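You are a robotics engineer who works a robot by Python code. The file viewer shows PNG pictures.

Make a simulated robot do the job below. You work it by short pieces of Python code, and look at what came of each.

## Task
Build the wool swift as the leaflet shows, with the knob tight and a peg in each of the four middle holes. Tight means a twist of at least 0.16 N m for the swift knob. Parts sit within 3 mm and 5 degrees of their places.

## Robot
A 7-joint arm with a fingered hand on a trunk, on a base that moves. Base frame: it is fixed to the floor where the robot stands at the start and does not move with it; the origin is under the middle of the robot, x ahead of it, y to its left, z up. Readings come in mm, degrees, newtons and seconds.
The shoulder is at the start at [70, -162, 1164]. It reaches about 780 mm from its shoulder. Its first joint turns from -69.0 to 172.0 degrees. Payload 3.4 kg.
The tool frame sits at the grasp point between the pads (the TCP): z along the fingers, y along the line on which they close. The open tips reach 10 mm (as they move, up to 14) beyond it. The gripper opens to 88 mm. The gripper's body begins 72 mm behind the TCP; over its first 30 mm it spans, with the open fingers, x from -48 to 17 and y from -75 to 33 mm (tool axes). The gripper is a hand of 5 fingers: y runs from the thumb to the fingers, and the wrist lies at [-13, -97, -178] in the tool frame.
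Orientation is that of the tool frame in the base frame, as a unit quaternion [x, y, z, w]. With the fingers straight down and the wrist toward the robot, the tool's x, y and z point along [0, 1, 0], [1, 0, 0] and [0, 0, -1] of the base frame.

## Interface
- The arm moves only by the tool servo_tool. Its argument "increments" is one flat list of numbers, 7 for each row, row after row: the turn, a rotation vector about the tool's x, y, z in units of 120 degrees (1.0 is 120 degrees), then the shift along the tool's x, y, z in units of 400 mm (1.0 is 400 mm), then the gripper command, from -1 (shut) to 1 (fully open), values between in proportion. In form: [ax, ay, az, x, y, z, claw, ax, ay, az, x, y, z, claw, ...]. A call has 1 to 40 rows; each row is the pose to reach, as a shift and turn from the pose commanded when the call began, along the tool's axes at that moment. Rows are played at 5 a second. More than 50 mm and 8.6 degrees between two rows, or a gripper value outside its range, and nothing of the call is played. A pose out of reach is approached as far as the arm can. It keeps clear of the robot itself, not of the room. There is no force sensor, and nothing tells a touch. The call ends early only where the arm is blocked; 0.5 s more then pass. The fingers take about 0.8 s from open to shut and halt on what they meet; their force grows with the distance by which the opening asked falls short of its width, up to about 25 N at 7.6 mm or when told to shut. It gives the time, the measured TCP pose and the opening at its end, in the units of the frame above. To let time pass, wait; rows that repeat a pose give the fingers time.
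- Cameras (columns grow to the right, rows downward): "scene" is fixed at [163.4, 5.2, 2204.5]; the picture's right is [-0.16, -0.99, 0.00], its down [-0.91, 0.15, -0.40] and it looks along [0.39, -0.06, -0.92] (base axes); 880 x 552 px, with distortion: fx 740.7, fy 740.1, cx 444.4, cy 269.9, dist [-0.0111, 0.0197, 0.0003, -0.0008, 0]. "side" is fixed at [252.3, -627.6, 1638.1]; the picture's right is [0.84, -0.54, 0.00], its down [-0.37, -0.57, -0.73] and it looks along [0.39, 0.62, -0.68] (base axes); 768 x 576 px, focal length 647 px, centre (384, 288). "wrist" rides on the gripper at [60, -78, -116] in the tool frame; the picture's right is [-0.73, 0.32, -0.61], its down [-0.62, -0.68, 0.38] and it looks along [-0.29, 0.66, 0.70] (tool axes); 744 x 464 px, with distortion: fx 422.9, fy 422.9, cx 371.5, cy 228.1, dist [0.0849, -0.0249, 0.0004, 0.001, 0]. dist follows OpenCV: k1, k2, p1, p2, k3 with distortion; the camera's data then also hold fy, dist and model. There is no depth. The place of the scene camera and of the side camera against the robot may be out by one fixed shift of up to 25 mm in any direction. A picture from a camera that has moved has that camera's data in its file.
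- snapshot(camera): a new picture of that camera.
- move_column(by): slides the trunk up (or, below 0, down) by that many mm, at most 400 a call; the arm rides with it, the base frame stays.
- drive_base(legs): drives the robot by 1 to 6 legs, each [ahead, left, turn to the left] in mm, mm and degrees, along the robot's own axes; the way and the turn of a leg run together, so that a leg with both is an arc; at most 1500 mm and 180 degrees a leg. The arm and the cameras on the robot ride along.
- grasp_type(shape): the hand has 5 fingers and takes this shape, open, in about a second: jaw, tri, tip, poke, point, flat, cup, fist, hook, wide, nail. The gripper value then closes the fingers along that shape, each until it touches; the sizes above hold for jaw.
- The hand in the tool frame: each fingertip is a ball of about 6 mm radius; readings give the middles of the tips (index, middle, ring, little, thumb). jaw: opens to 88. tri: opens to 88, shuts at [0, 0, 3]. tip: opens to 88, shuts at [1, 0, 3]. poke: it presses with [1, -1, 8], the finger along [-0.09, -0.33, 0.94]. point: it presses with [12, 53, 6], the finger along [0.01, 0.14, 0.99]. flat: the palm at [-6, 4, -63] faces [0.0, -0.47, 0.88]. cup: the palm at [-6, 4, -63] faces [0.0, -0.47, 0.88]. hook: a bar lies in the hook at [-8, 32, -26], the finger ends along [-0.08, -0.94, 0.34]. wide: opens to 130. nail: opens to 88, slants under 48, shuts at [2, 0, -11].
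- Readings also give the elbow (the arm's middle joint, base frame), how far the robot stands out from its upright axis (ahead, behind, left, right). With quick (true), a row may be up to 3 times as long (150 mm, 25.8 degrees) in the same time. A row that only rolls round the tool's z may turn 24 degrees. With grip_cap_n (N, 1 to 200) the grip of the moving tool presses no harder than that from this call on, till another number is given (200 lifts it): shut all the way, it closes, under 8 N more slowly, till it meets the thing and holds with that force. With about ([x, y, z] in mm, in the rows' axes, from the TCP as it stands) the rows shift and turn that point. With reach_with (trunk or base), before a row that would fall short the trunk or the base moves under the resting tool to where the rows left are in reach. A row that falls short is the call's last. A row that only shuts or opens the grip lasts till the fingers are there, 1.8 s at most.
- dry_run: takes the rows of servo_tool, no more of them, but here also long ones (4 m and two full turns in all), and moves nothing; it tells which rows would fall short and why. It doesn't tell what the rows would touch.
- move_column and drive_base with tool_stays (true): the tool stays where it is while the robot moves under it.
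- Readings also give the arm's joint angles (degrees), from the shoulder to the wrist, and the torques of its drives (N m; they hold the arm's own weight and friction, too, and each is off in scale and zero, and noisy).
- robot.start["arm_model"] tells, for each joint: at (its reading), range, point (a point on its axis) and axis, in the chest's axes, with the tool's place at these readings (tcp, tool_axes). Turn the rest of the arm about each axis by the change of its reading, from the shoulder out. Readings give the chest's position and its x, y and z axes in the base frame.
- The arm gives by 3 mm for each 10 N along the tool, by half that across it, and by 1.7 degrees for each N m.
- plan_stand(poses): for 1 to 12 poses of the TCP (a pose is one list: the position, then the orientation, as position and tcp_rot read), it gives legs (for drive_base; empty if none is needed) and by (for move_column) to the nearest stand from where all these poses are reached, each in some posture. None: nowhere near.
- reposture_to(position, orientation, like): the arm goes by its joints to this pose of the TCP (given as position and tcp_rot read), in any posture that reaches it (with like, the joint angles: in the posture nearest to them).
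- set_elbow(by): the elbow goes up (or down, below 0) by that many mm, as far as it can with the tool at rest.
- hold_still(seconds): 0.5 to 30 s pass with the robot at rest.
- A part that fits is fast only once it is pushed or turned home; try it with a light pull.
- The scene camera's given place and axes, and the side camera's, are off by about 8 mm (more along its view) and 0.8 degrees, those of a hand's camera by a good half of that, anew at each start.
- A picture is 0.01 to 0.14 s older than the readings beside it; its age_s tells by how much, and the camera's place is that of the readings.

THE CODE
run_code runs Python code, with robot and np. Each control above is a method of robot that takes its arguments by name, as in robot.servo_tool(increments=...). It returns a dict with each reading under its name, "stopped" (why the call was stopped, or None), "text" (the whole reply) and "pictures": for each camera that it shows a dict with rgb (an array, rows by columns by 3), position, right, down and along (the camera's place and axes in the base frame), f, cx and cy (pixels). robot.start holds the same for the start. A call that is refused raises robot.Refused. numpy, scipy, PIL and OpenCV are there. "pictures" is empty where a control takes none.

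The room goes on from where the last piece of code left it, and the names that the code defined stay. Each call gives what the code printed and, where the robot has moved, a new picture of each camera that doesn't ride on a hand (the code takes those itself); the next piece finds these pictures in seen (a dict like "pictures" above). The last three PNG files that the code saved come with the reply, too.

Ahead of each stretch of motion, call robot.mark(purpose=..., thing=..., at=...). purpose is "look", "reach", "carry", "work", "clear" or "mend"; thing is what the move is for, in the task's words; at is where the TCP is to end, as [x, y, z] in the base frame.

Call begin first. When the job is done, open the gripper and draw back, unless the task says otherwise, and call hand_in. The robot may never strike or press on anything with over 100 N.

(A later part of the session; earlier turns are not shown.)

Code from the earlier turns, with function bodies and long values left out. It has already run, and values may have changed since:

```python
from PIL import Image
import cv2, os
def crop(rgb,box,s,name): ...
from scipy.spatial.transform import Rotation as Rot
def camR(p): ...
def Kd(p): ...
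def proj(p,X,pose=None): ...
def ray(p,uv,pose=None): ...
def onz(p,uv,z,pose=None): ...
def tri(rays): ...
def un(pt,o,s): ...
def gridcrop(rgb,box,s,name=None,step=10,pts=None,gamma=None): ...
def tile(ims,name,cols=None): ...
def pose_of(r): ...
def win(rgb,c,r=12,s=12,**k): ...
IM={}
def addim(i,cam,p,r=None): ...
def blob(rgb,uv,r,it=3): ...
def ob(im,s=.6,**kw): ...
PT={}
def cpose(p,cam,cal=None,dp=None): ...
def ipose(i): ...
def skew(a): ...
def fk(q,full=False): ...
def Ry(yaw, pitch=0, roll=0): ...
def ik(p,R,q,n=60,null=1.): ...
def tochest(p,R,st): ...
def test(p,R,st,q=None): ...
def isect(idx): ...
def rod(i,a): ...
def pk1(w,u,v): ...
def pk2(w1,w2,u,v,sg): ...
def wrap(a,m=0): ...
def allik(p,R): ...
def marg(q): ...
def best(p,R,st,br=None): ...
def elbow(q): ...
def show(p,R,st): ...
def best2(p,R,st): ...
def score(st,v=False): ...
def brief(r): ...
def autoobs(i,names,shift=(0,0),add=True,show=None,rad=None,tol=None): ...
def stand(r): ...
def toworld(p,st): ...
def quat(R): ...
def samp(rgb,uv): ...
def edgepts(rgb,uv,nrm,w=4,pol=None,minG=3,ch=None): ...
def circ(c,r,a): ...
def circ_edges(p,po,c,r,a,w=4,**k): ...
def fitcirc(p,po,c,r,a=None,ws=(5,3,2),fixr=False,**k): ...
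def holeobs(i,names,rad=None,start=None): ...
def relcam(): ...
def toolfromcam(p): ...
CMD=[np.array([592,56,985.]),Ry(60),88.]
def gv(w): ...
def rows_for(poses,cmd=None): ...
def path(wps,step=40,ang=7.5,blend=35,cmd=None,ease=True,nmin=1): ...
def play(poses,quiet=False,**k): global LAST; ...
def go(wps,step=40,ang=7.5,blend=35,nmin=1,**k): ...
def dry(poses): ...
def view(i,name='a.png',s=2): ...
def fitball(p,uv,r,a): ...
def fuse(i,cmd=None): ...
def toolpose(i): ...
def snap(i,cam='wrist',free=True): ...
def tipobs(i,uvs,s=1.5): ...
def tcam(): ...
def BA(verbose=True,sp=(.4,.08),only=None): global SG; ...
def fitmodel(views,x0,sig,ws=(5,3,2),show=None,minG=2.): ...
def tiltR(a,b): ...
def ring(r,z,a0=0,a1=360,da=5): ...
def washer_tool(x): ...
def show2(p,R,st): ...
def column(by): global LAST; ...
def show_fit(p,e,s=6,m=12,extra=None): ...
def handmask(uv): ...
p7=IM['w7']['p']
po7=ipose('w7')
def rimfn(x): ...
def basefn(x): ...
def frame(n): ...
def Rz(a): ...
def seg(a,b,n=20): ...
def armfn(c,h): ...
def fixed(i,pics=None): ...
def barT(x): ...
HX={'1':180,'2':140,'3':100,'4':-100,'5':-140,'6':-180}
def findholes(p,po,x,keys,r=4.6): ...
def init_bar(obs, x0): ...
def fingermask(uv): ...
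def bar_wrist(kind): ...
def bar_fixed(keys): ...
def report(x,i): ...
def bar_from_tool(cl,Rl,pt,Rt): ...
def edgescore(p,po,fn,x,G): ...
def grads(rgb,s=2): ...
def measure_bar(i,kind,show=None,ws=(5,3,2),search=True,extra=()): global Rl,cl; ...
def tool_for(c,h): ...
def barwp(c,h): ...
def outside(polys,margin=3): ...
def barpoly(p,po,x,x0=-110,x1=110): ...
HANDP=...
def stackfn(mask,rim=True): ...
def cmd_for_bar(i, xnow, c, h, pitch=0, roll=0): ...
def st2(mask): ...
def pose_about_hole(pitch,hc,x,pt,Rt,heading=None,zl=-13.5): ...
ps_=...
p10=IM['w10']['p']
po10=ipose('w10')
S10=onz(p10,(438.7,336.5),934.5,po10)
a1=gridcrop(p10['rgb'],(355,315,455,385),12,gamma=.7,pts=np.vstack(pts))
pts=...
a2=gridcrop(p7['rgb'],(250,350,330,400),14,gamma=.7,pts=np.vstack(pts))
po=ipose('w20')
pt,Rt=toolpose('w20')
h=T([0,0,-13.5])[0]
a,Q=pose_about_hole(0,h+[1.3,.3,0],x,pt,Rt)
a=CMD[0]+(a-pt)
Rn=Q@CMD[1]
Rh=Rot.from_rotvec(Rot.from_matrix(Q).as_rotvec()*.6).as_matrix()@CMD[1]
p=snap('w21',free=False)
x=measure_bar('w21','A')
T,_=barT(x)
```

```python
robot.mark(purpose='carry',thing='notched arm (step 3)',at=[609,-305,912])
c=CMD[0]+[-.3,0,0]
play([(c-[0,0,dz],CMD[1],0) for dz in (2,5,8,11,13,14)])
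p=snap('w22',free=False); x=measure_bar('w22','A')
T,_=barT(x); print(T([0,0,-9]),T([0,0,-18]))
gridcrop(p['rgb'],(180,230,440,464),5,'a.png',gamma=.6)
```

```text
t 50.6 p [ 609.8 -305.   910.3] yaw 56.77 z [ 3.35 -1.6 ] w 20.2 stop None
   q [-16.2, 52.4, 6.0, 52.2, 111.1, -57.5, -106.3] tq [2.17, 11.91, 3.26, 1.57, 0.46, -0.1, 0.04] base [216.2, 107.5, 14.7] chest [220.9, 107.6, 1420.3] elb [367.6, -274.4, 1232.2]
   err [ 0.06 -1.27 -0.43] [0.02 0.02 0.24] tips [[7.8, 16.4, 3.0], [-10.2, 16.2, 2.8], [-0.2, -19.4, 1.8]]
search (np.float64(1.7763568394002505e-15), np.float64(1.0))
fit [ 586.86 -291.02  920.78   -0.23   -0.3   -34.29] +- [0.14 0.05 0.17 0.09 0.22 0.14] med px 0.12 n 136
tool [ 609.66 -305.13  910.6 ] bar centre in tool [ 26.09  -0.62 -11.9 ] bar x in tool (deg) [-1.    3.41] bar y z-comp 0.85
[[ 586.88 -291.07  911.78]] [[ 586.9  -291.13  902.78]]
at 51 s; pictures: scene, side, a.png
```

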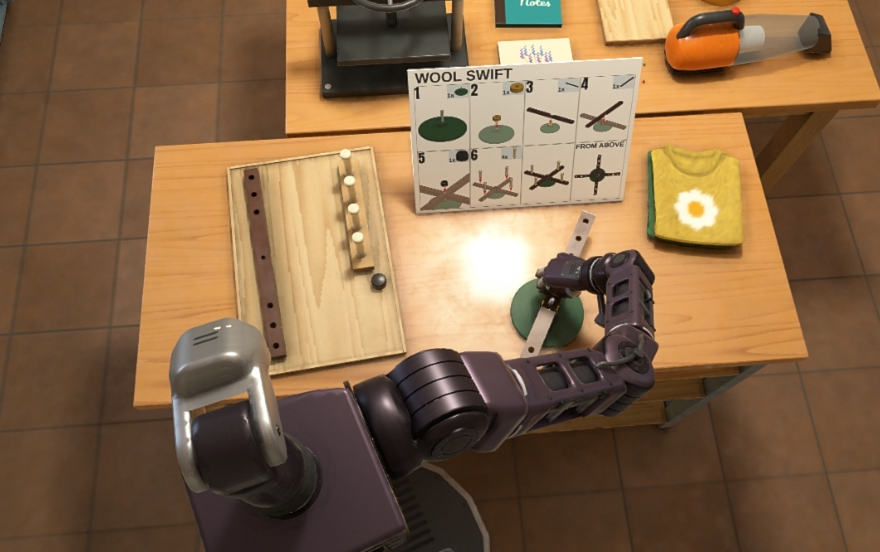

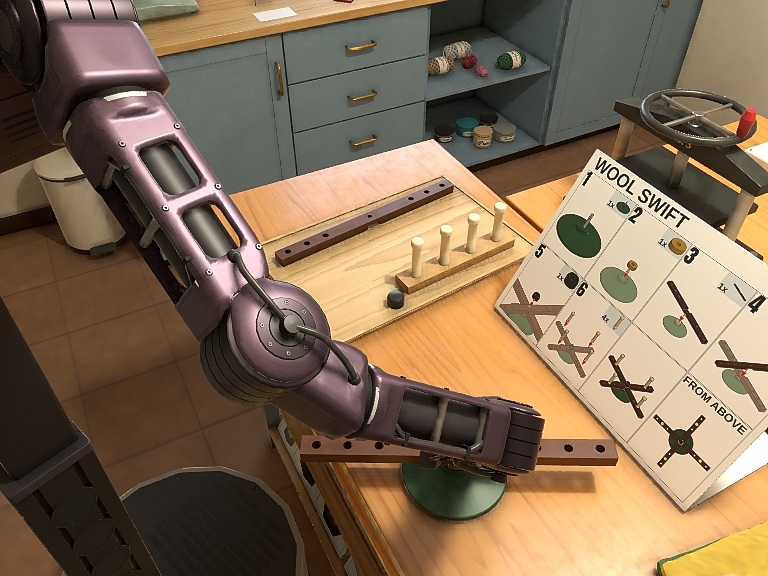

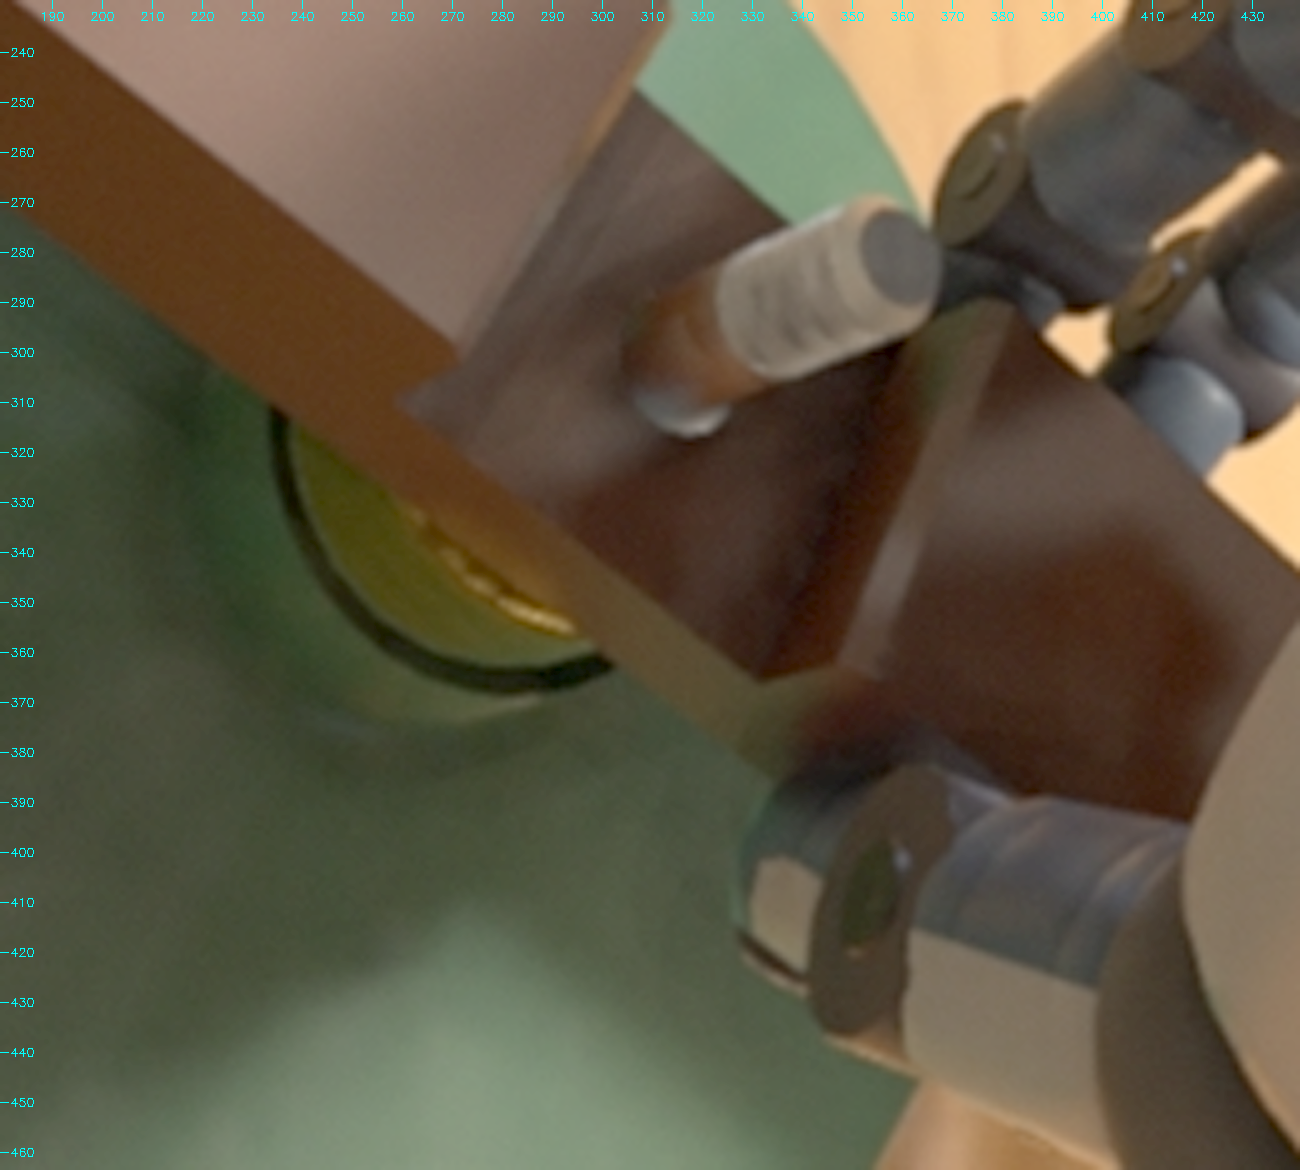

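```python
robot.mark(purpose='clear',thing='notched arm (step 3)',at=[609,-305,975])
c=CMD[0].copy()
play([(c,CMD[1],46)],quiet=True)
cB,hB=frame('B'); gB=cB+Rz(hB)@[33,0,0]; gB[2]=880.2
robot.mark(purpose='reach',thing='cross arm (step 4)',at=gB.round(0).tolist())
ps_=path([(c+[0,0,85],None,46),(gB*[1,1,0]+[0,0,1072],Ry(90+hB),46)],step=44,blend=45)
r=dry(ps_)
if 'every row' in r['text']:
    play(ps_); p=snap('w23',free=False); Image.fromarray(p['rgb']).resize((1488,928),Image.BICUBIC).save('a.png')
```

```text
B [779.06 226.26 885.86] 2.9581865831201797 [ 179.91  140.11  100.04 -100.02 -140.   -180.04]
every row is in reach
fingertips at the last pose, as now bent (base frame): [[803.0, 256.0, 1070.0], [818.0, 256.0, 1070.0], [833.0, 222.0, 1121.0], [842.0, 222.0, 1126.0], [813.0, 197.0, 1071.0]]
t 56.0 p [ 810.6  227.2 1074.4] yaw 92.86 z [-0.22 -0.23] w 46.4 stop None
   q [59.2, 11.6, -47.6, 42.7, 77.5, -70.3, -64.2] tq [13.33, 0.51, 2.49, 3.48, 0.42, 0.32, 0.05] base [216.2, 107.5, 14.7] chest [220.3, 108.0, 1421.2] elb [603.3, 1.1, 1278.8]
   err [-1.41 -0.77  2.4 ] [-0.23  0.22 -0.09] tips [[7.5, 29.1, 3.1], [-7.7, 28.8, 3.4], [-0.5, -30.3, 1.9]]
at 56 s; pictures: scene, side, a.png
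```

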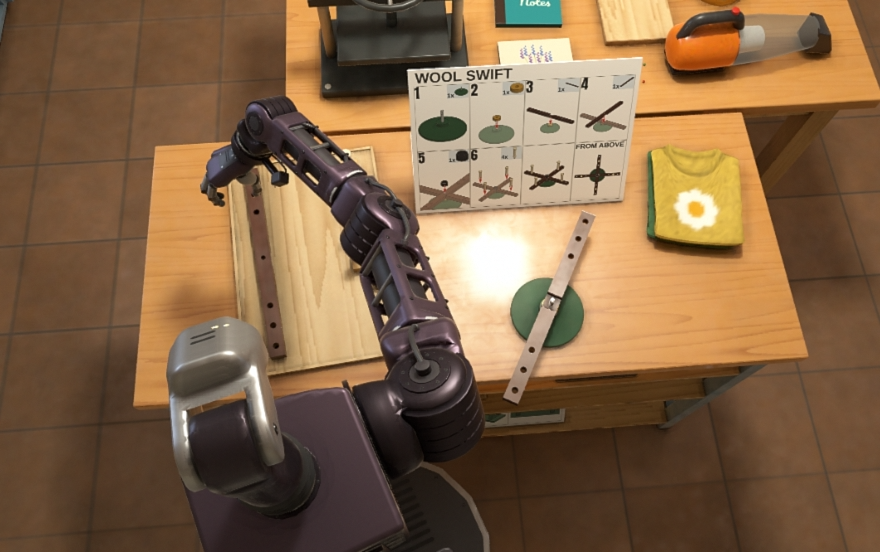

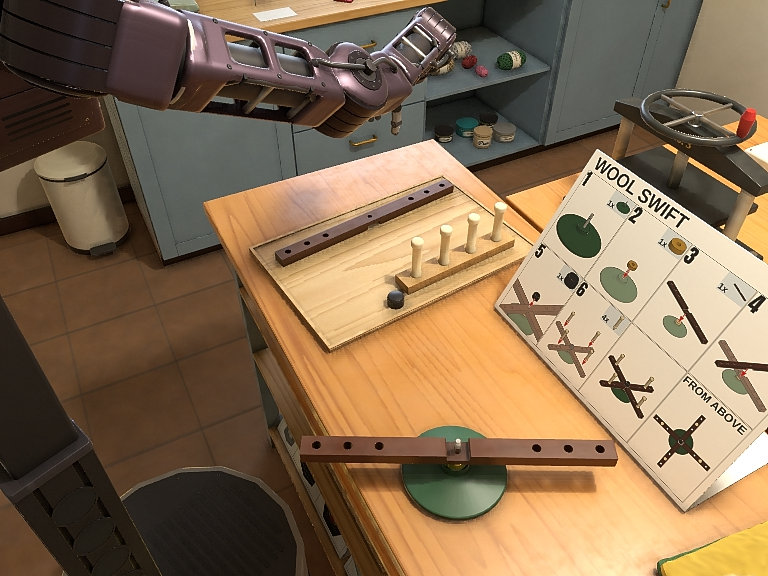

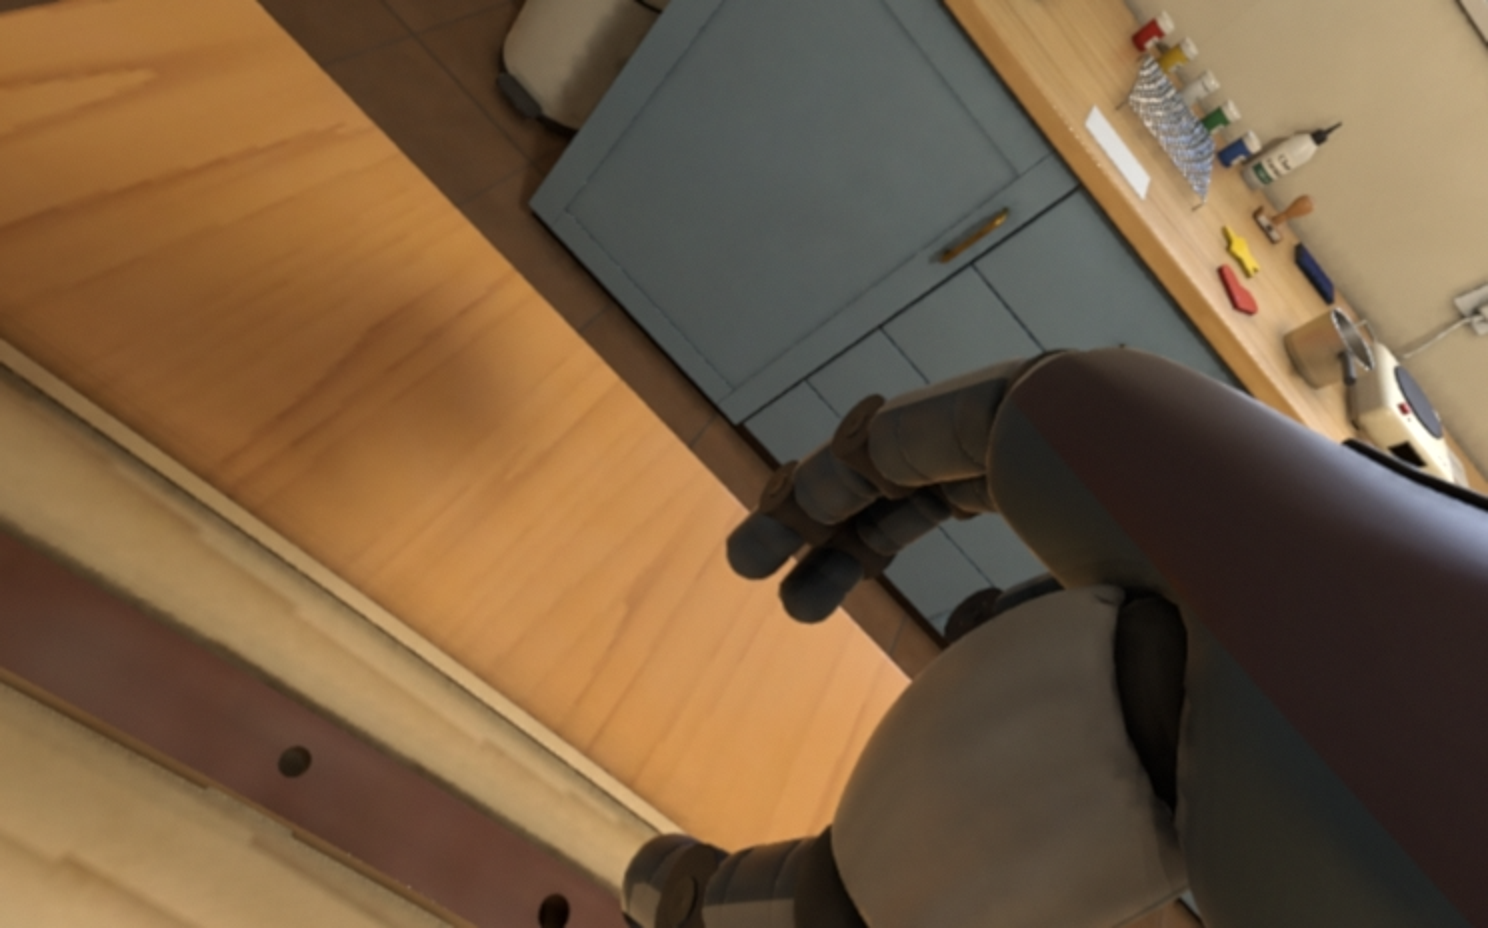

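```python
ps,pd=fixed('f23'); psp,pdp=ipose('f23scene'),ipose('f23side')
xAp=fitmodel([(pd,pdp,bar_fixed('123456')),(ps,psp,bar_fixed('123456'))],[586,-291,921,0,0,-34.3],[3,3,3,.1,3,3],ws=(3,2),minG=1,show='a.png')
column(-165)
p=snap('w24',free=False)
cl=np.array([33,0,22.]); pt,Rt=toolpose('w24'); cl=Rt.T@(cB-pt); Rl=Rt.T@Rz(hB)
x=measure_bar('w24','B','b.png',search=False)
```

```text
fit [ 585.99 -291.7   921.68    0.01    0.09  -34.03] +- [0.12 0.09 0.21 0.1  0.08 0.04] med px 0.10 n 144
t 58.7 p [812.5 225.4 910. ] yaw 92.75 z [-0.11 -0.12] w 46.4 stop None
   q [59.1, 11.8, -47.6, 42.9, 77.5, -70.2, -64.1] tq [13.32, -0.41, 2.65, 3.09, 0.41, 0.29, -0.03] base [216.2, 107.5, 14.7] chest [220.0, 107.8, 1256.4] elb [603.9, -3.7, 1113.3]
   err [ 0.49 -2.57  3.  ]
fit [778.84 224.64 888.49  -2.11  -0.2    2.88] +- [0.08 0.15 0.29 0.16 0.27 0.15] med px 0.08 n 138
tool [812.3  225.78 909.93] bar centre in tool [33.43  0.5  21.5 ] bar x in tool (deg) [ 0.17 -0.3 ] bar y z-comp 1.96
at 59 s; pictures: scene, side, a.png, b.png
```

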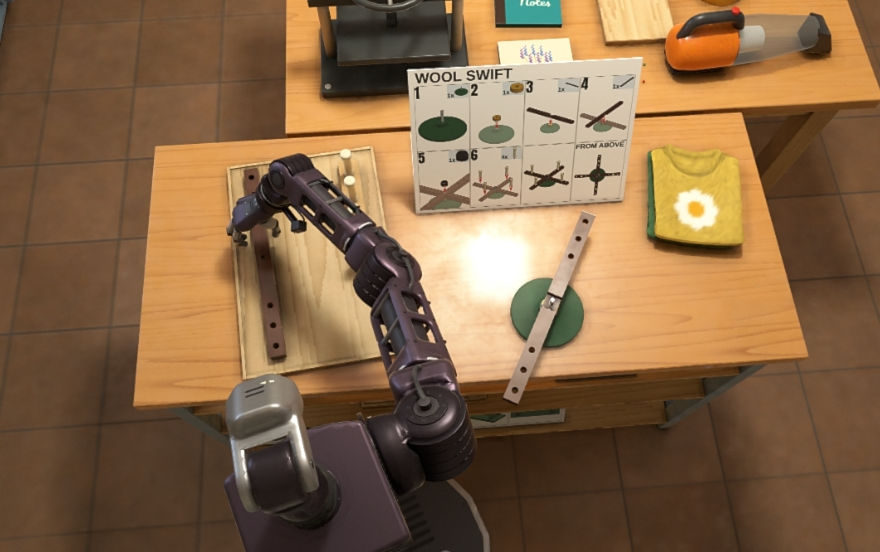

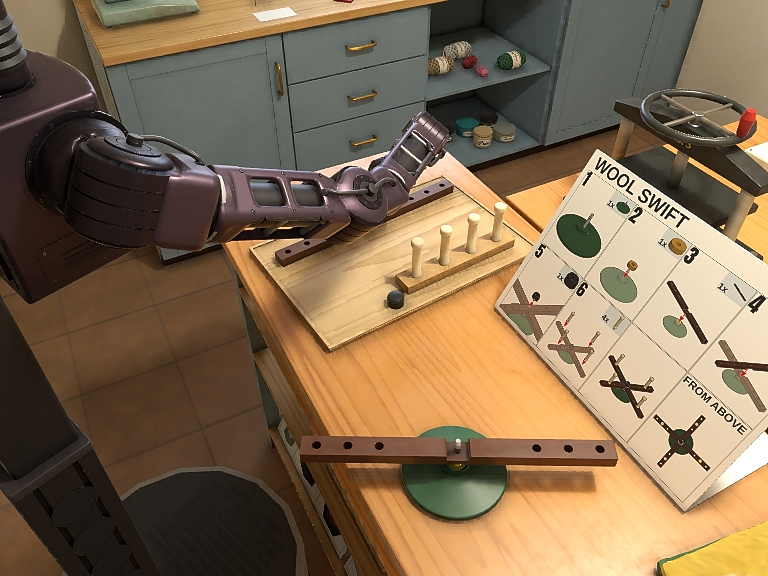

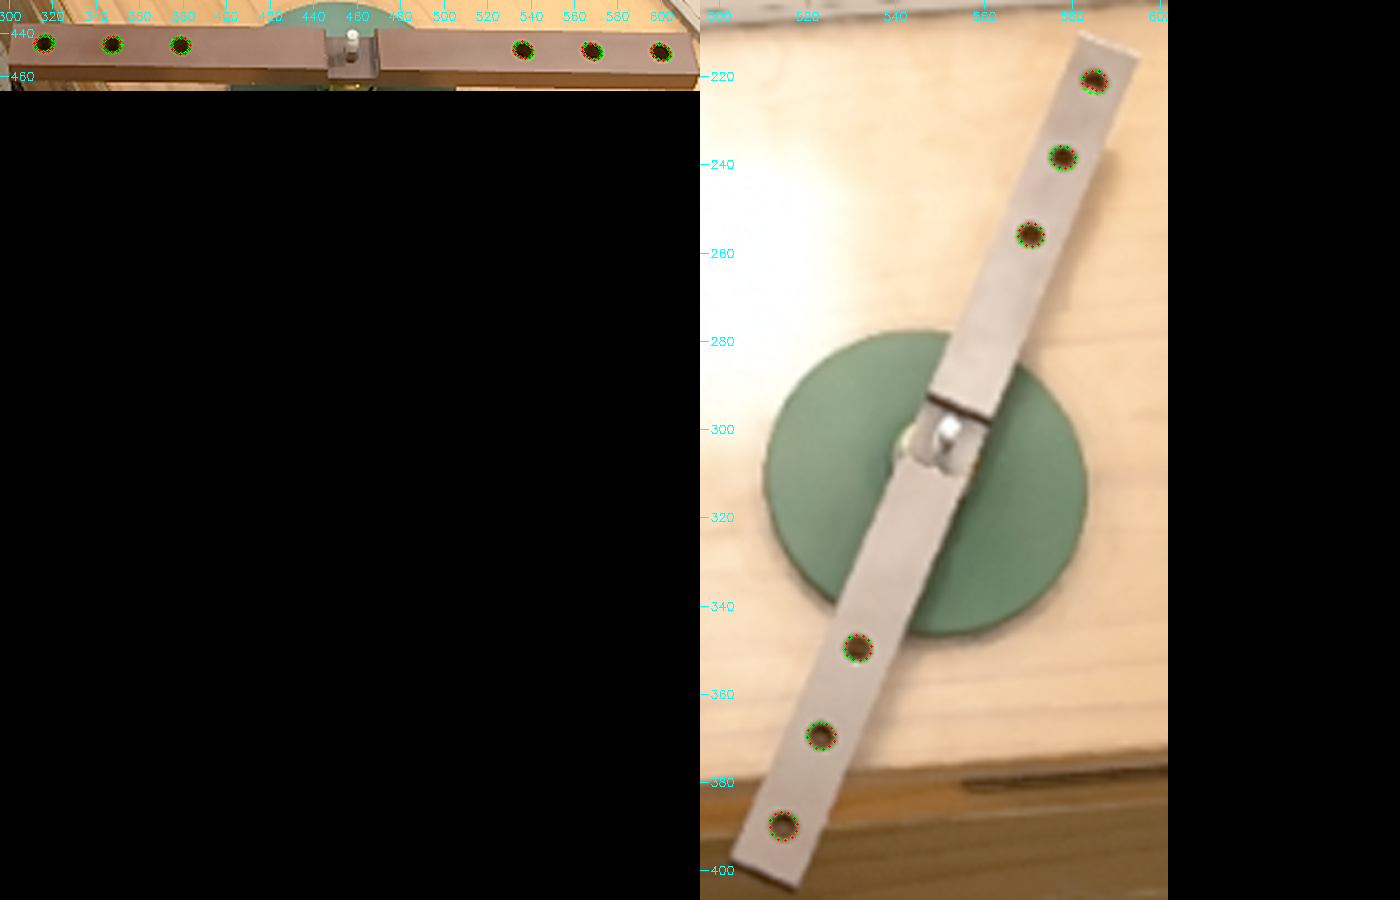

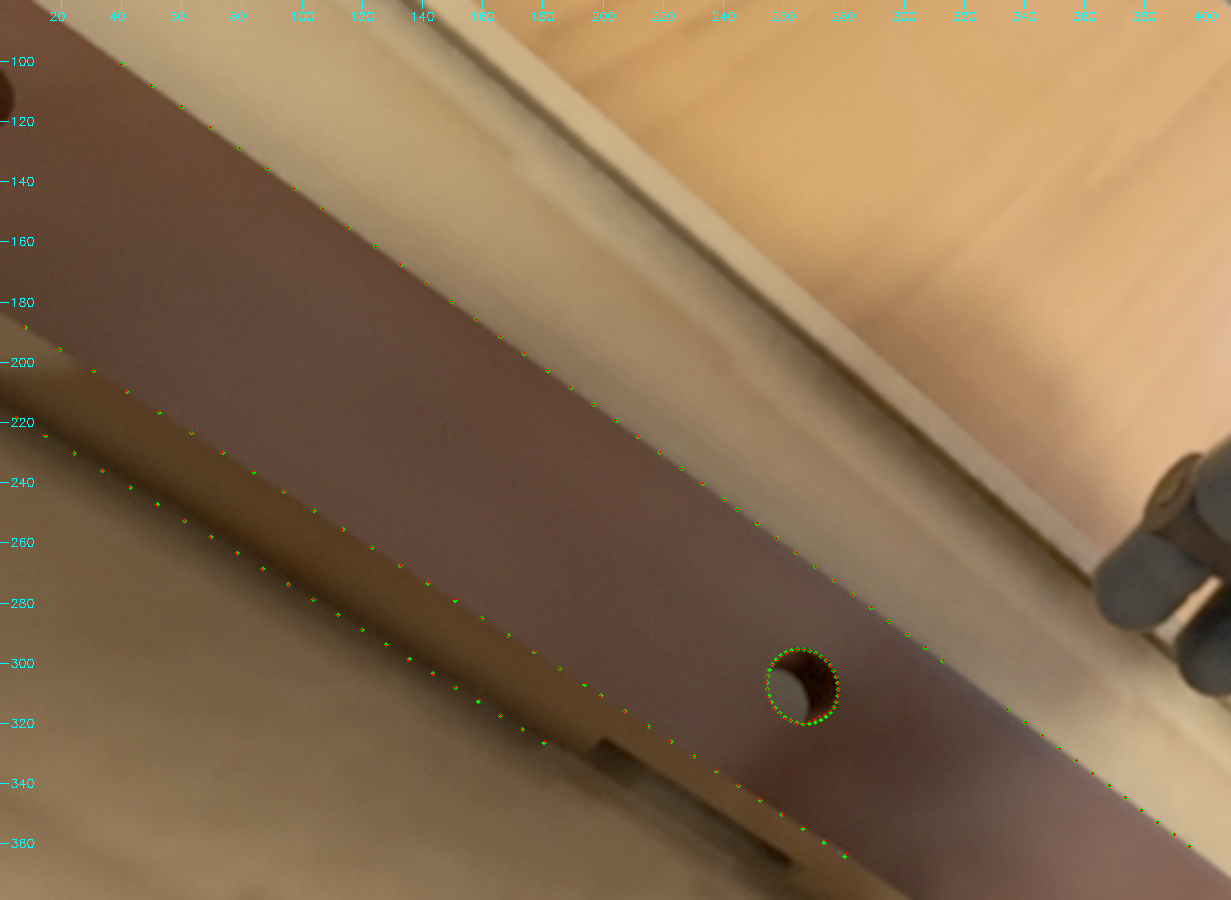

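```python
pt,Rt=toolpose('w24'); d=gB-pt+[0,-.6,0]; print(d)
ps_=path([(CMD[0]+d,None,44)],step=14); r=dry(ps_)
if 'every row' in r['text']:
    play(ps_,quiet=True); play([(CMD[0],CMD[1],0)],grip_cap_n=25)
    robot.mark(purpose='carry',thing='cross arm (step 4)',at=[567,-318,916])
    c=CMD[0].copy()
    play([(c+[0,0,dz],CMD[1],0) for dz in (2,6,13,22,28)])
    p=snap('w25',free=False)
    pt,Rt=toolpose('w25'); cl=np.array([33,0,-4.5]); Rl=Ry(90).T@Rot.from_euler('y',-3,degrees=True).as_matrix()
    x=measure_bar('w25','B','b.png')
```

```text
[ -0.28   1.59 -29.73]
every row is in reach
fingertips at the last pose, as now bent (base frame): [[803.0, 256.0, 876.0], [818.0, 257.0, 876.0], [833.0, 223.0, 926.0], [842.0, 222.0, 931.0], [813.0, 197.0, 877.0]]
t 61.8 p [810.7 228.3 878.5] yaw 93.21 z [-0.23 -0.12] w 19.3 stop None
   q [59.0, 7.9, -46.8, 32.8, 78.1, -67.3, -71.9] tq [13.79, -0.07, 2.2, 3.3, 0.41, 0.21, -0.02] base [216.2, 107.5, 14.7] chest [220.0, 107.9, 1256.4] elb [597.9, 19.4, 1111.7]
   err [-1.03 -1.26  1.23] [-0.12  0.23  0.25] tips [[6.2, 16.3, 2.6], [-6.5, 16.5, 2.8], [-0.1, -17.6, 2.0]]
t 63.2 p [812.2 230.2 906.6] yaw 93.21 z [-0.11 -0.23] w 18.9 stop None
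   q [59.2, 10.9, -47.0, 41.4, 77.0, -70.3, -65.4] tq [14.73, 0.12, 3.05, 3.37, 0.58, 0.16, 0.04] base [216.2, 107.5, 14.7] chest [220.2, 107.9, 1256.4] elb [603.5, 1.3, 1114.7]
   err [0.47 0.64 1.33] [-0.23  0.11  0.25] tips [[6.2, 16.3, 2.6], [-6.5, 16.5, 2.8], [-0.1, -17.6, 2.0]]
search (np.float64(0.700000000000002), np.float64(-1.0))
fit [778.99 227.63 911.53  -0.12  -3.88   2.3 ] +- [0.07 0.14 0.23 0.12 0.19 0.12] med px 0.11 n 133
tool [812.03 229.61 906.94] bar centre in tool [33.11 -0.17 -4.51] bar x in tool (deg) [-0.89 -4.  ] bar y z-comp -0.1
at 63 s; pictures: scene, side, b.png
```

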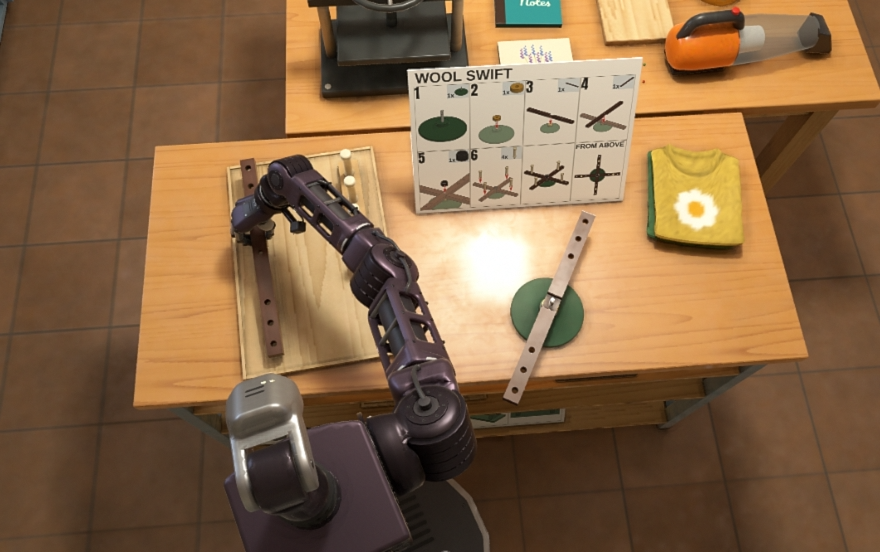

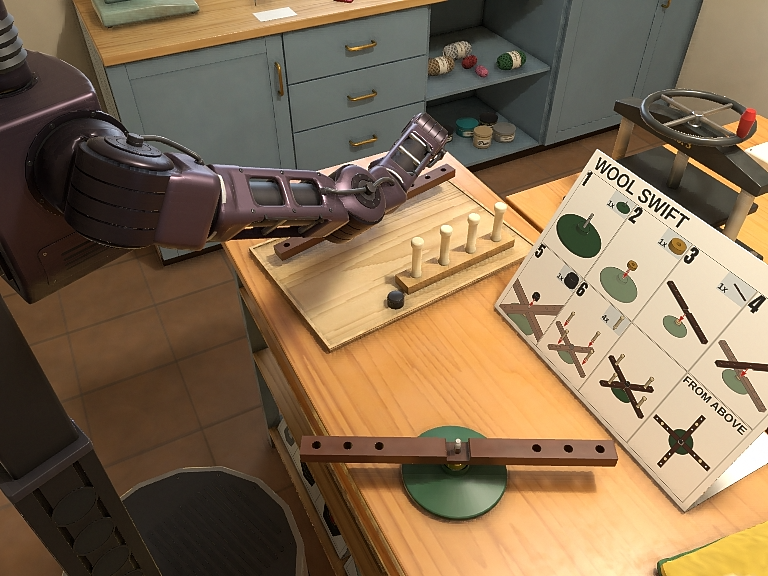

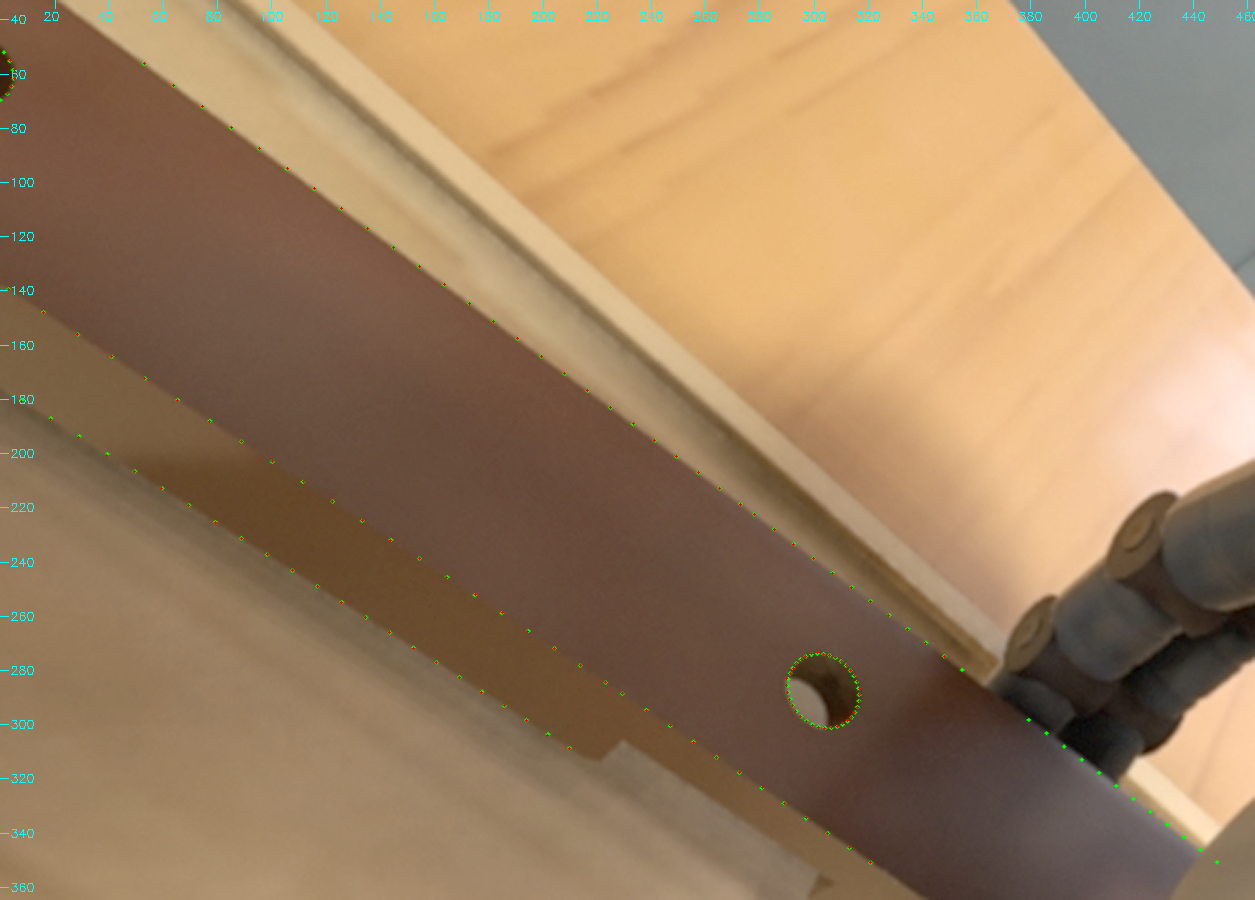

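```python
column(170)
p=snap('w26',free=False); x=measure_bar('w26','B')
Rl0=Rl.copy(); Q=Rot.from_euler('y',-2,degrees=True).as_matrix()
hT=xAp[5]-90
# allow for 2 degrees more sag on the way
g=np.array([0,0,3.]); Ql=Rl@Q@Rl.T; cl_s,Rl_s=cl.copy(),Rl.copy(); cl=Ql@(cl-g)+g; Rl=Ql@Rl; print(cl,np.degrees(Rl[:,0]))
ps_=path([barwp((650,10,1050),-45),barwp((PT['S'][0],PT['S'][1]+10,1000),hT+4),barwp(PT['S']+[0,0,34],hT)],step=36,ang=7,blend=70)
print(len(ps_)); r=dry(ps_)
```

```text
t 66.1 p [ 812.6  229.4 1076.1] yaw 93.21 z [-0.11 -0.12] w 17.9 stop None
   q [60.1, 11.6, -50.1, 41.7, 79.8, -69.2, -64.9] tq [14.75, 0.52, 2.92, 3.56, 0.52, 0.15, 0.11] base [216.2, 107.5, 14.7] chest [220.1, 109.1, 1422.7] elb [606.8, 3.2, 1284.6]
   err [ 0.87 -0.16  0.83]
search (np.float64(-0.6999999999999984), np.float64(-2.0))
fit [ 779.2   226.5  1080.05   -0.24   -3.82    3.94] +- [0.09 0.16 0.25 0.14 0.25 0.15] med px 0.08 n 124
tool [ 812.26  229.23 1075.96] bar centre in tool [33.17 -0.89 -4.  ] bar x in tool (deg) [ 0.73 -3.96] bar y z-comp 0.1
[33.39 -0.9  -2.84] [-56.98   0.73  -5.95]
22
every row is in reach
fingertips at the last pose, as now bent (base frame): [[586.0, -323.0, 963.0], [578.0, -334.0, 961.0], [549.0, -340.0, 1017.0], [543.0, -348.0, 1020.0], [553.0, -310.0, 963.0]]
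at 66 s; pictures: scene, side
```

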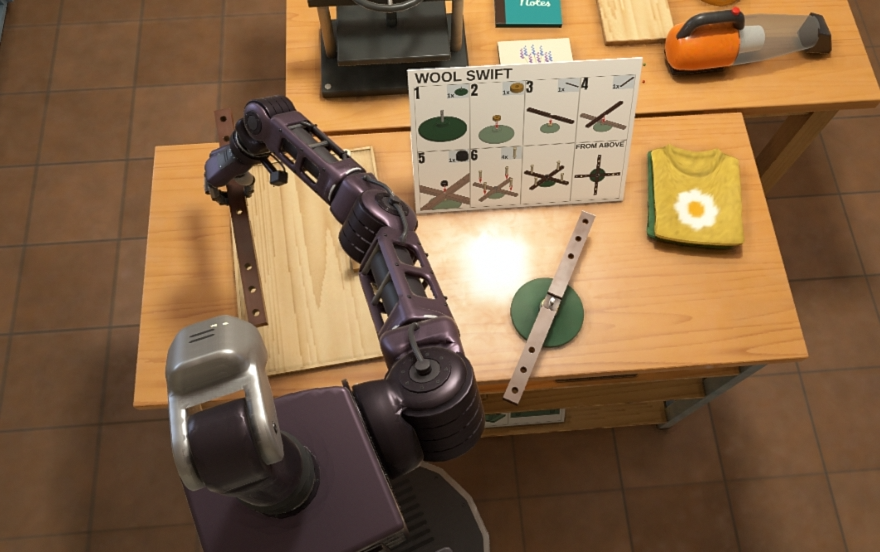

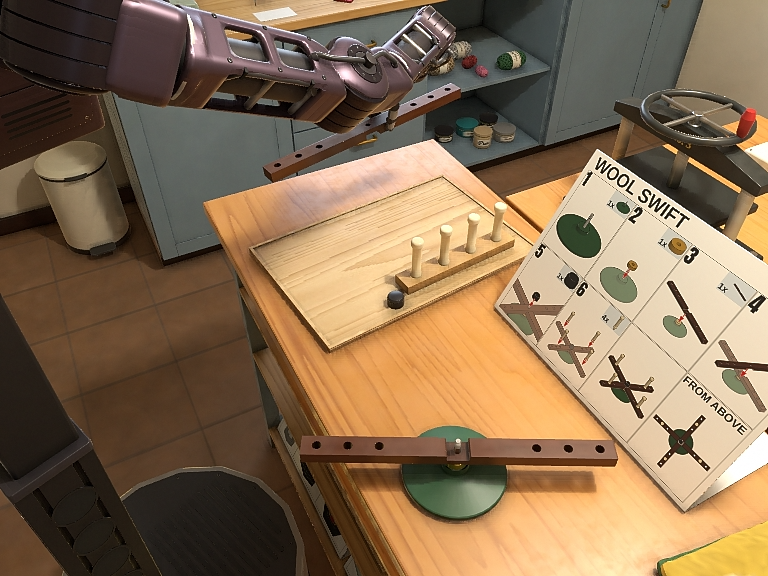

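```python
play(ps_); p=snap('w27',free=False); Image.fromarray(p['rgb']).resize((1488,928),Image.BICUBIC).save('b.png'); x=measure_bar('w27','B','a.png')
```

```text
t 70.9 p [ 569.6 -319.8  964.1] yaw -34.76 z [3.29 4.82] w 17.6 stop None
   q [-52.0, 46.8, 22.2, 100.5, 17.9, -34.9, 68.7] tq [-1.33, 6.32, 4.51, 2.69, -0.28, 0.33, 0.03] base [216.2, 107.5, 14.7] chest [220.0, 106.2, 1425.4] elb [247.8, -289.8, 1277.3]
   err [ 1.86 -1.33  1.73] [-0.06  0.13 -0.  ] tips [[7.6, 15.7, 2.9], [-8.3, 14.8, 3.2], [1.9, -18.4, 2.0]]
search (np.float64(4.900000000000002), np.float64(0.0))
fit [ 589.19 -292.86  970.27   -0.16   -0.89 -129.28] +- [0.09 0.11 0.23 0.12 0.16 0.1 ] med px 0.06 n 144
tool [ 568.8  -319.63  963.96] bar centre in tool [34.08  1.49 -2.86] bar x in tool (deg) [-4.53 -6.7 ] bar y z-comp -0.39
at 71 s; pictures: scene, side, b.png, a.png
```

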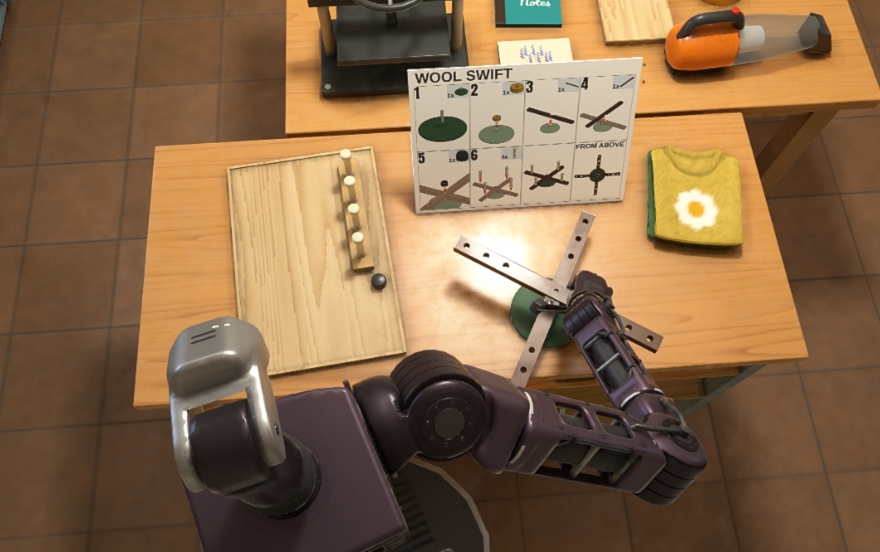

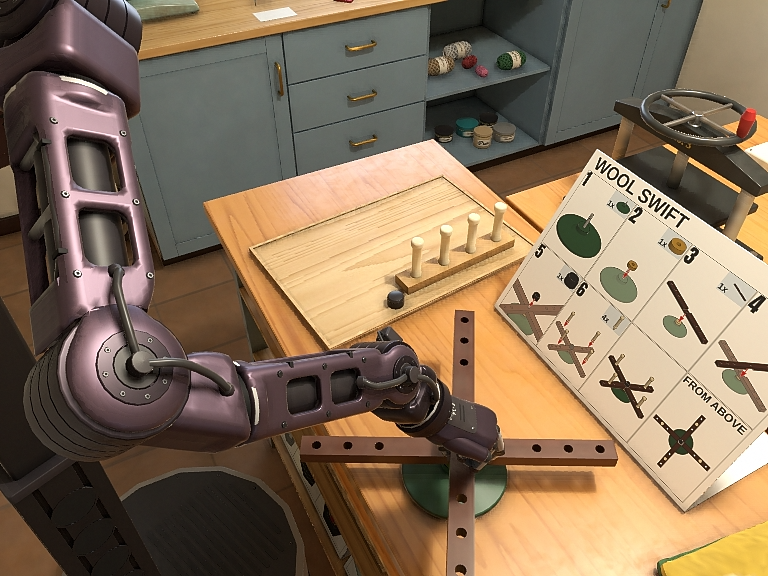

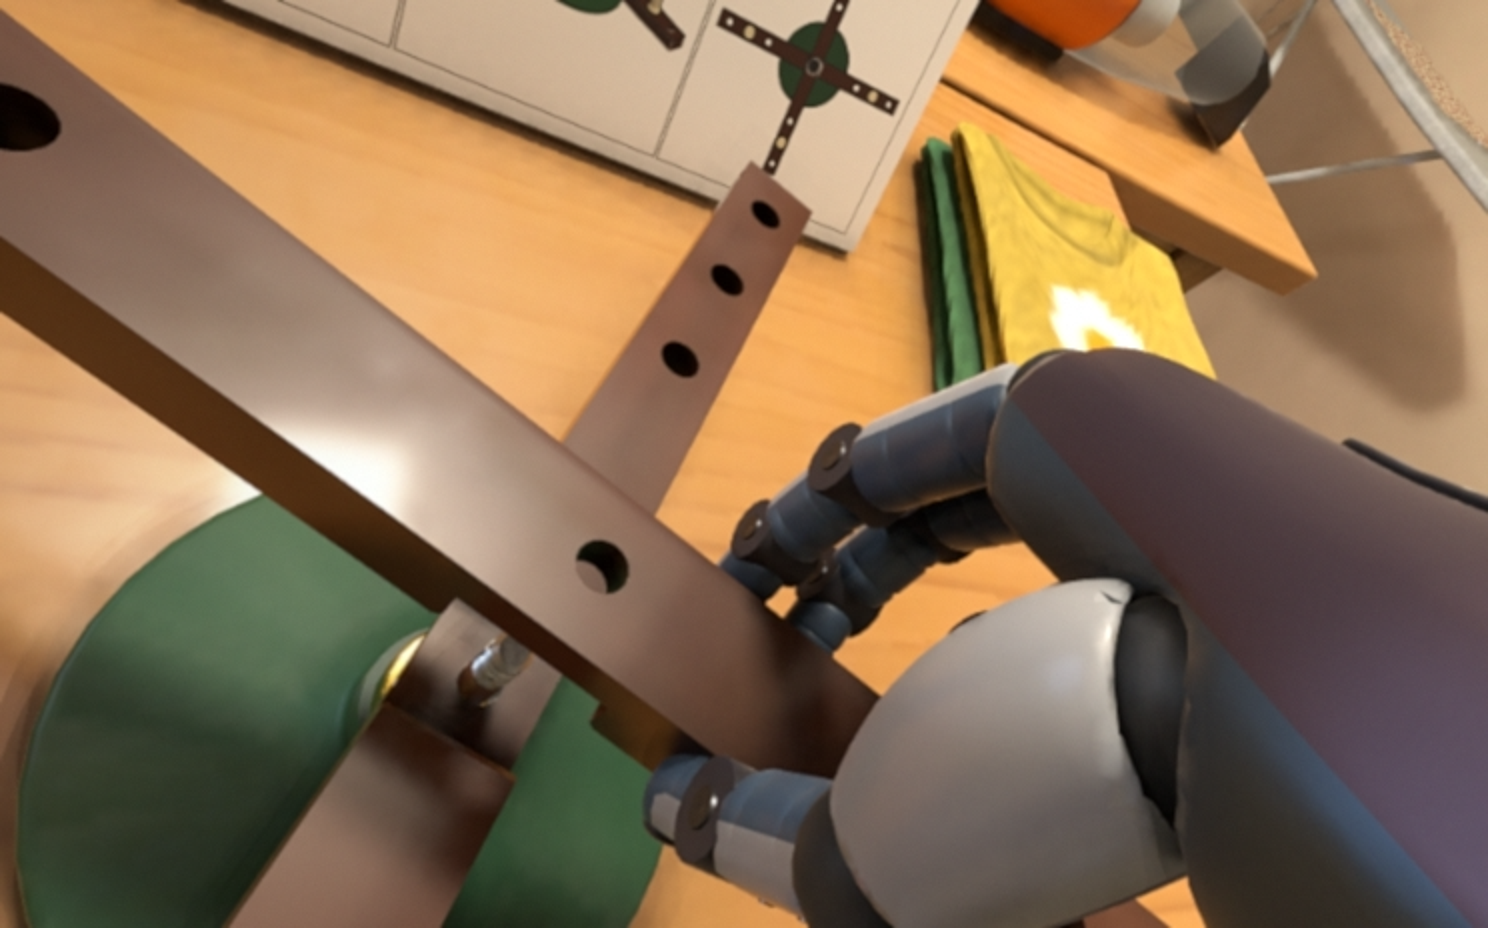

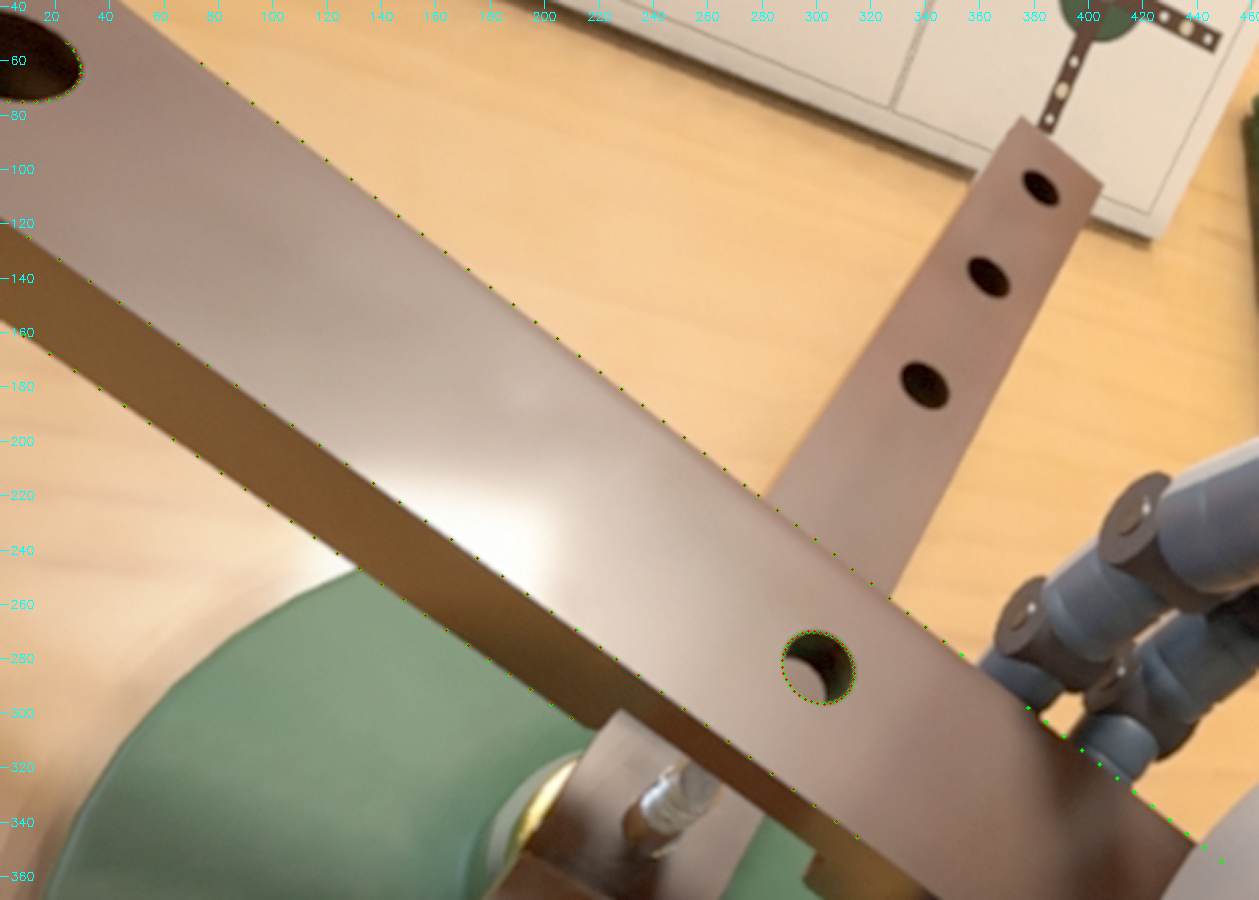

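```python
def lowerA(mask):
    def fn(x):
        T,_=barT(x); m={'mask':mask}
        cs=[(T(ring(5.7,0,0,345,15)+[HX[k],0,0]),m) for k in '123']
        for s in(1,-1):
            cs+=[(T(seg([-70,s*13.93,0],[-20,s*13.93,0],15)),m),(T(seg([45,s*13.93,0],[190,s*13.93,0],20)),dict(m,w=.7)),(T(seg([-8,s*13.93,-9],[12,s*13.93,-9],8)),dict(m,w=.7))]
        return cs
    return fn
def cylsil(C,c,r,z0,z1,n=10):
    d=np.array(c[:2])-C[:2]; L=np.linalg.norm(d); u=d/L; v=np.array([-u[1],u[0]]); s=r/L; out=[]
    for sg in(1,-1):
        q=np.array(c[:2])+r*(sg*np.sqrt(1-s*s)*v-s*u); out.append(seg([*q,z0],[*q,z1],n))
    return out
p=IM['w27']['p'];po=ipose('w27')
def bpolys(p,po,x):
    T,_=barT(x); f=lambda xs,zs:cv2.convexHull(proj(p,T(np.array([[a,b,c] for a in xs for b in(-14,14) for c in zs])),po).astype(np.float32))
    return [f(np.linspace(-110,-15,8),(0,-18)),f((-15,15),(0,-9)),f(np.linspace(15,100,8),(0,-18))]
m=outside(bpolys(p,po,x)+[HANDP],2)
xa=fitmodel([(p,po,lowerA(m))],xAp,[1,1,1,.3,.3,1],ws=(6,3,2),show='a.png',minG=1)
ps,pd=fixed('f27')
xf=fitmodel([(pd,ipose('f27side'),bar_fixed('23456')),(ps,ipose('f27scene'),bar_fixed('1456'))],x,[3,3,3,.1,3,3],ws=(3,2),minG=1)
sp=PT['S']+(xa[:3]-xAp[:3])
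gridcrop(p['rgb'],(190,285,320,400),9,'b.png',gamma=.7,pts=proj(p,np.vstack(cylsil(po[0],sp,4,913,934)+[circ(sp-[0,0,12],4,np.arange(0,6.3,.3)),circ(sp-[0,0,22],4,np.arange(0,6.3,.3))]),po))
print(sp)
```

```text
fit [ 586.33 -291.5   922.55   -0.03    0.14  -34.11] +- [0.23 0.19 0.34 0.25 0.08 0.02] med px 0.17 n 135
fit [ 588.46 -292.76  970.46   -0.16   -0.54 -129.  ] +- [0.16 0.13 0.3  0.1  0.08 0.04] med px 0.11 n 101
[ 586.12 -290.72  935.53]
at 71 s; pictures: a.png, b.png
```

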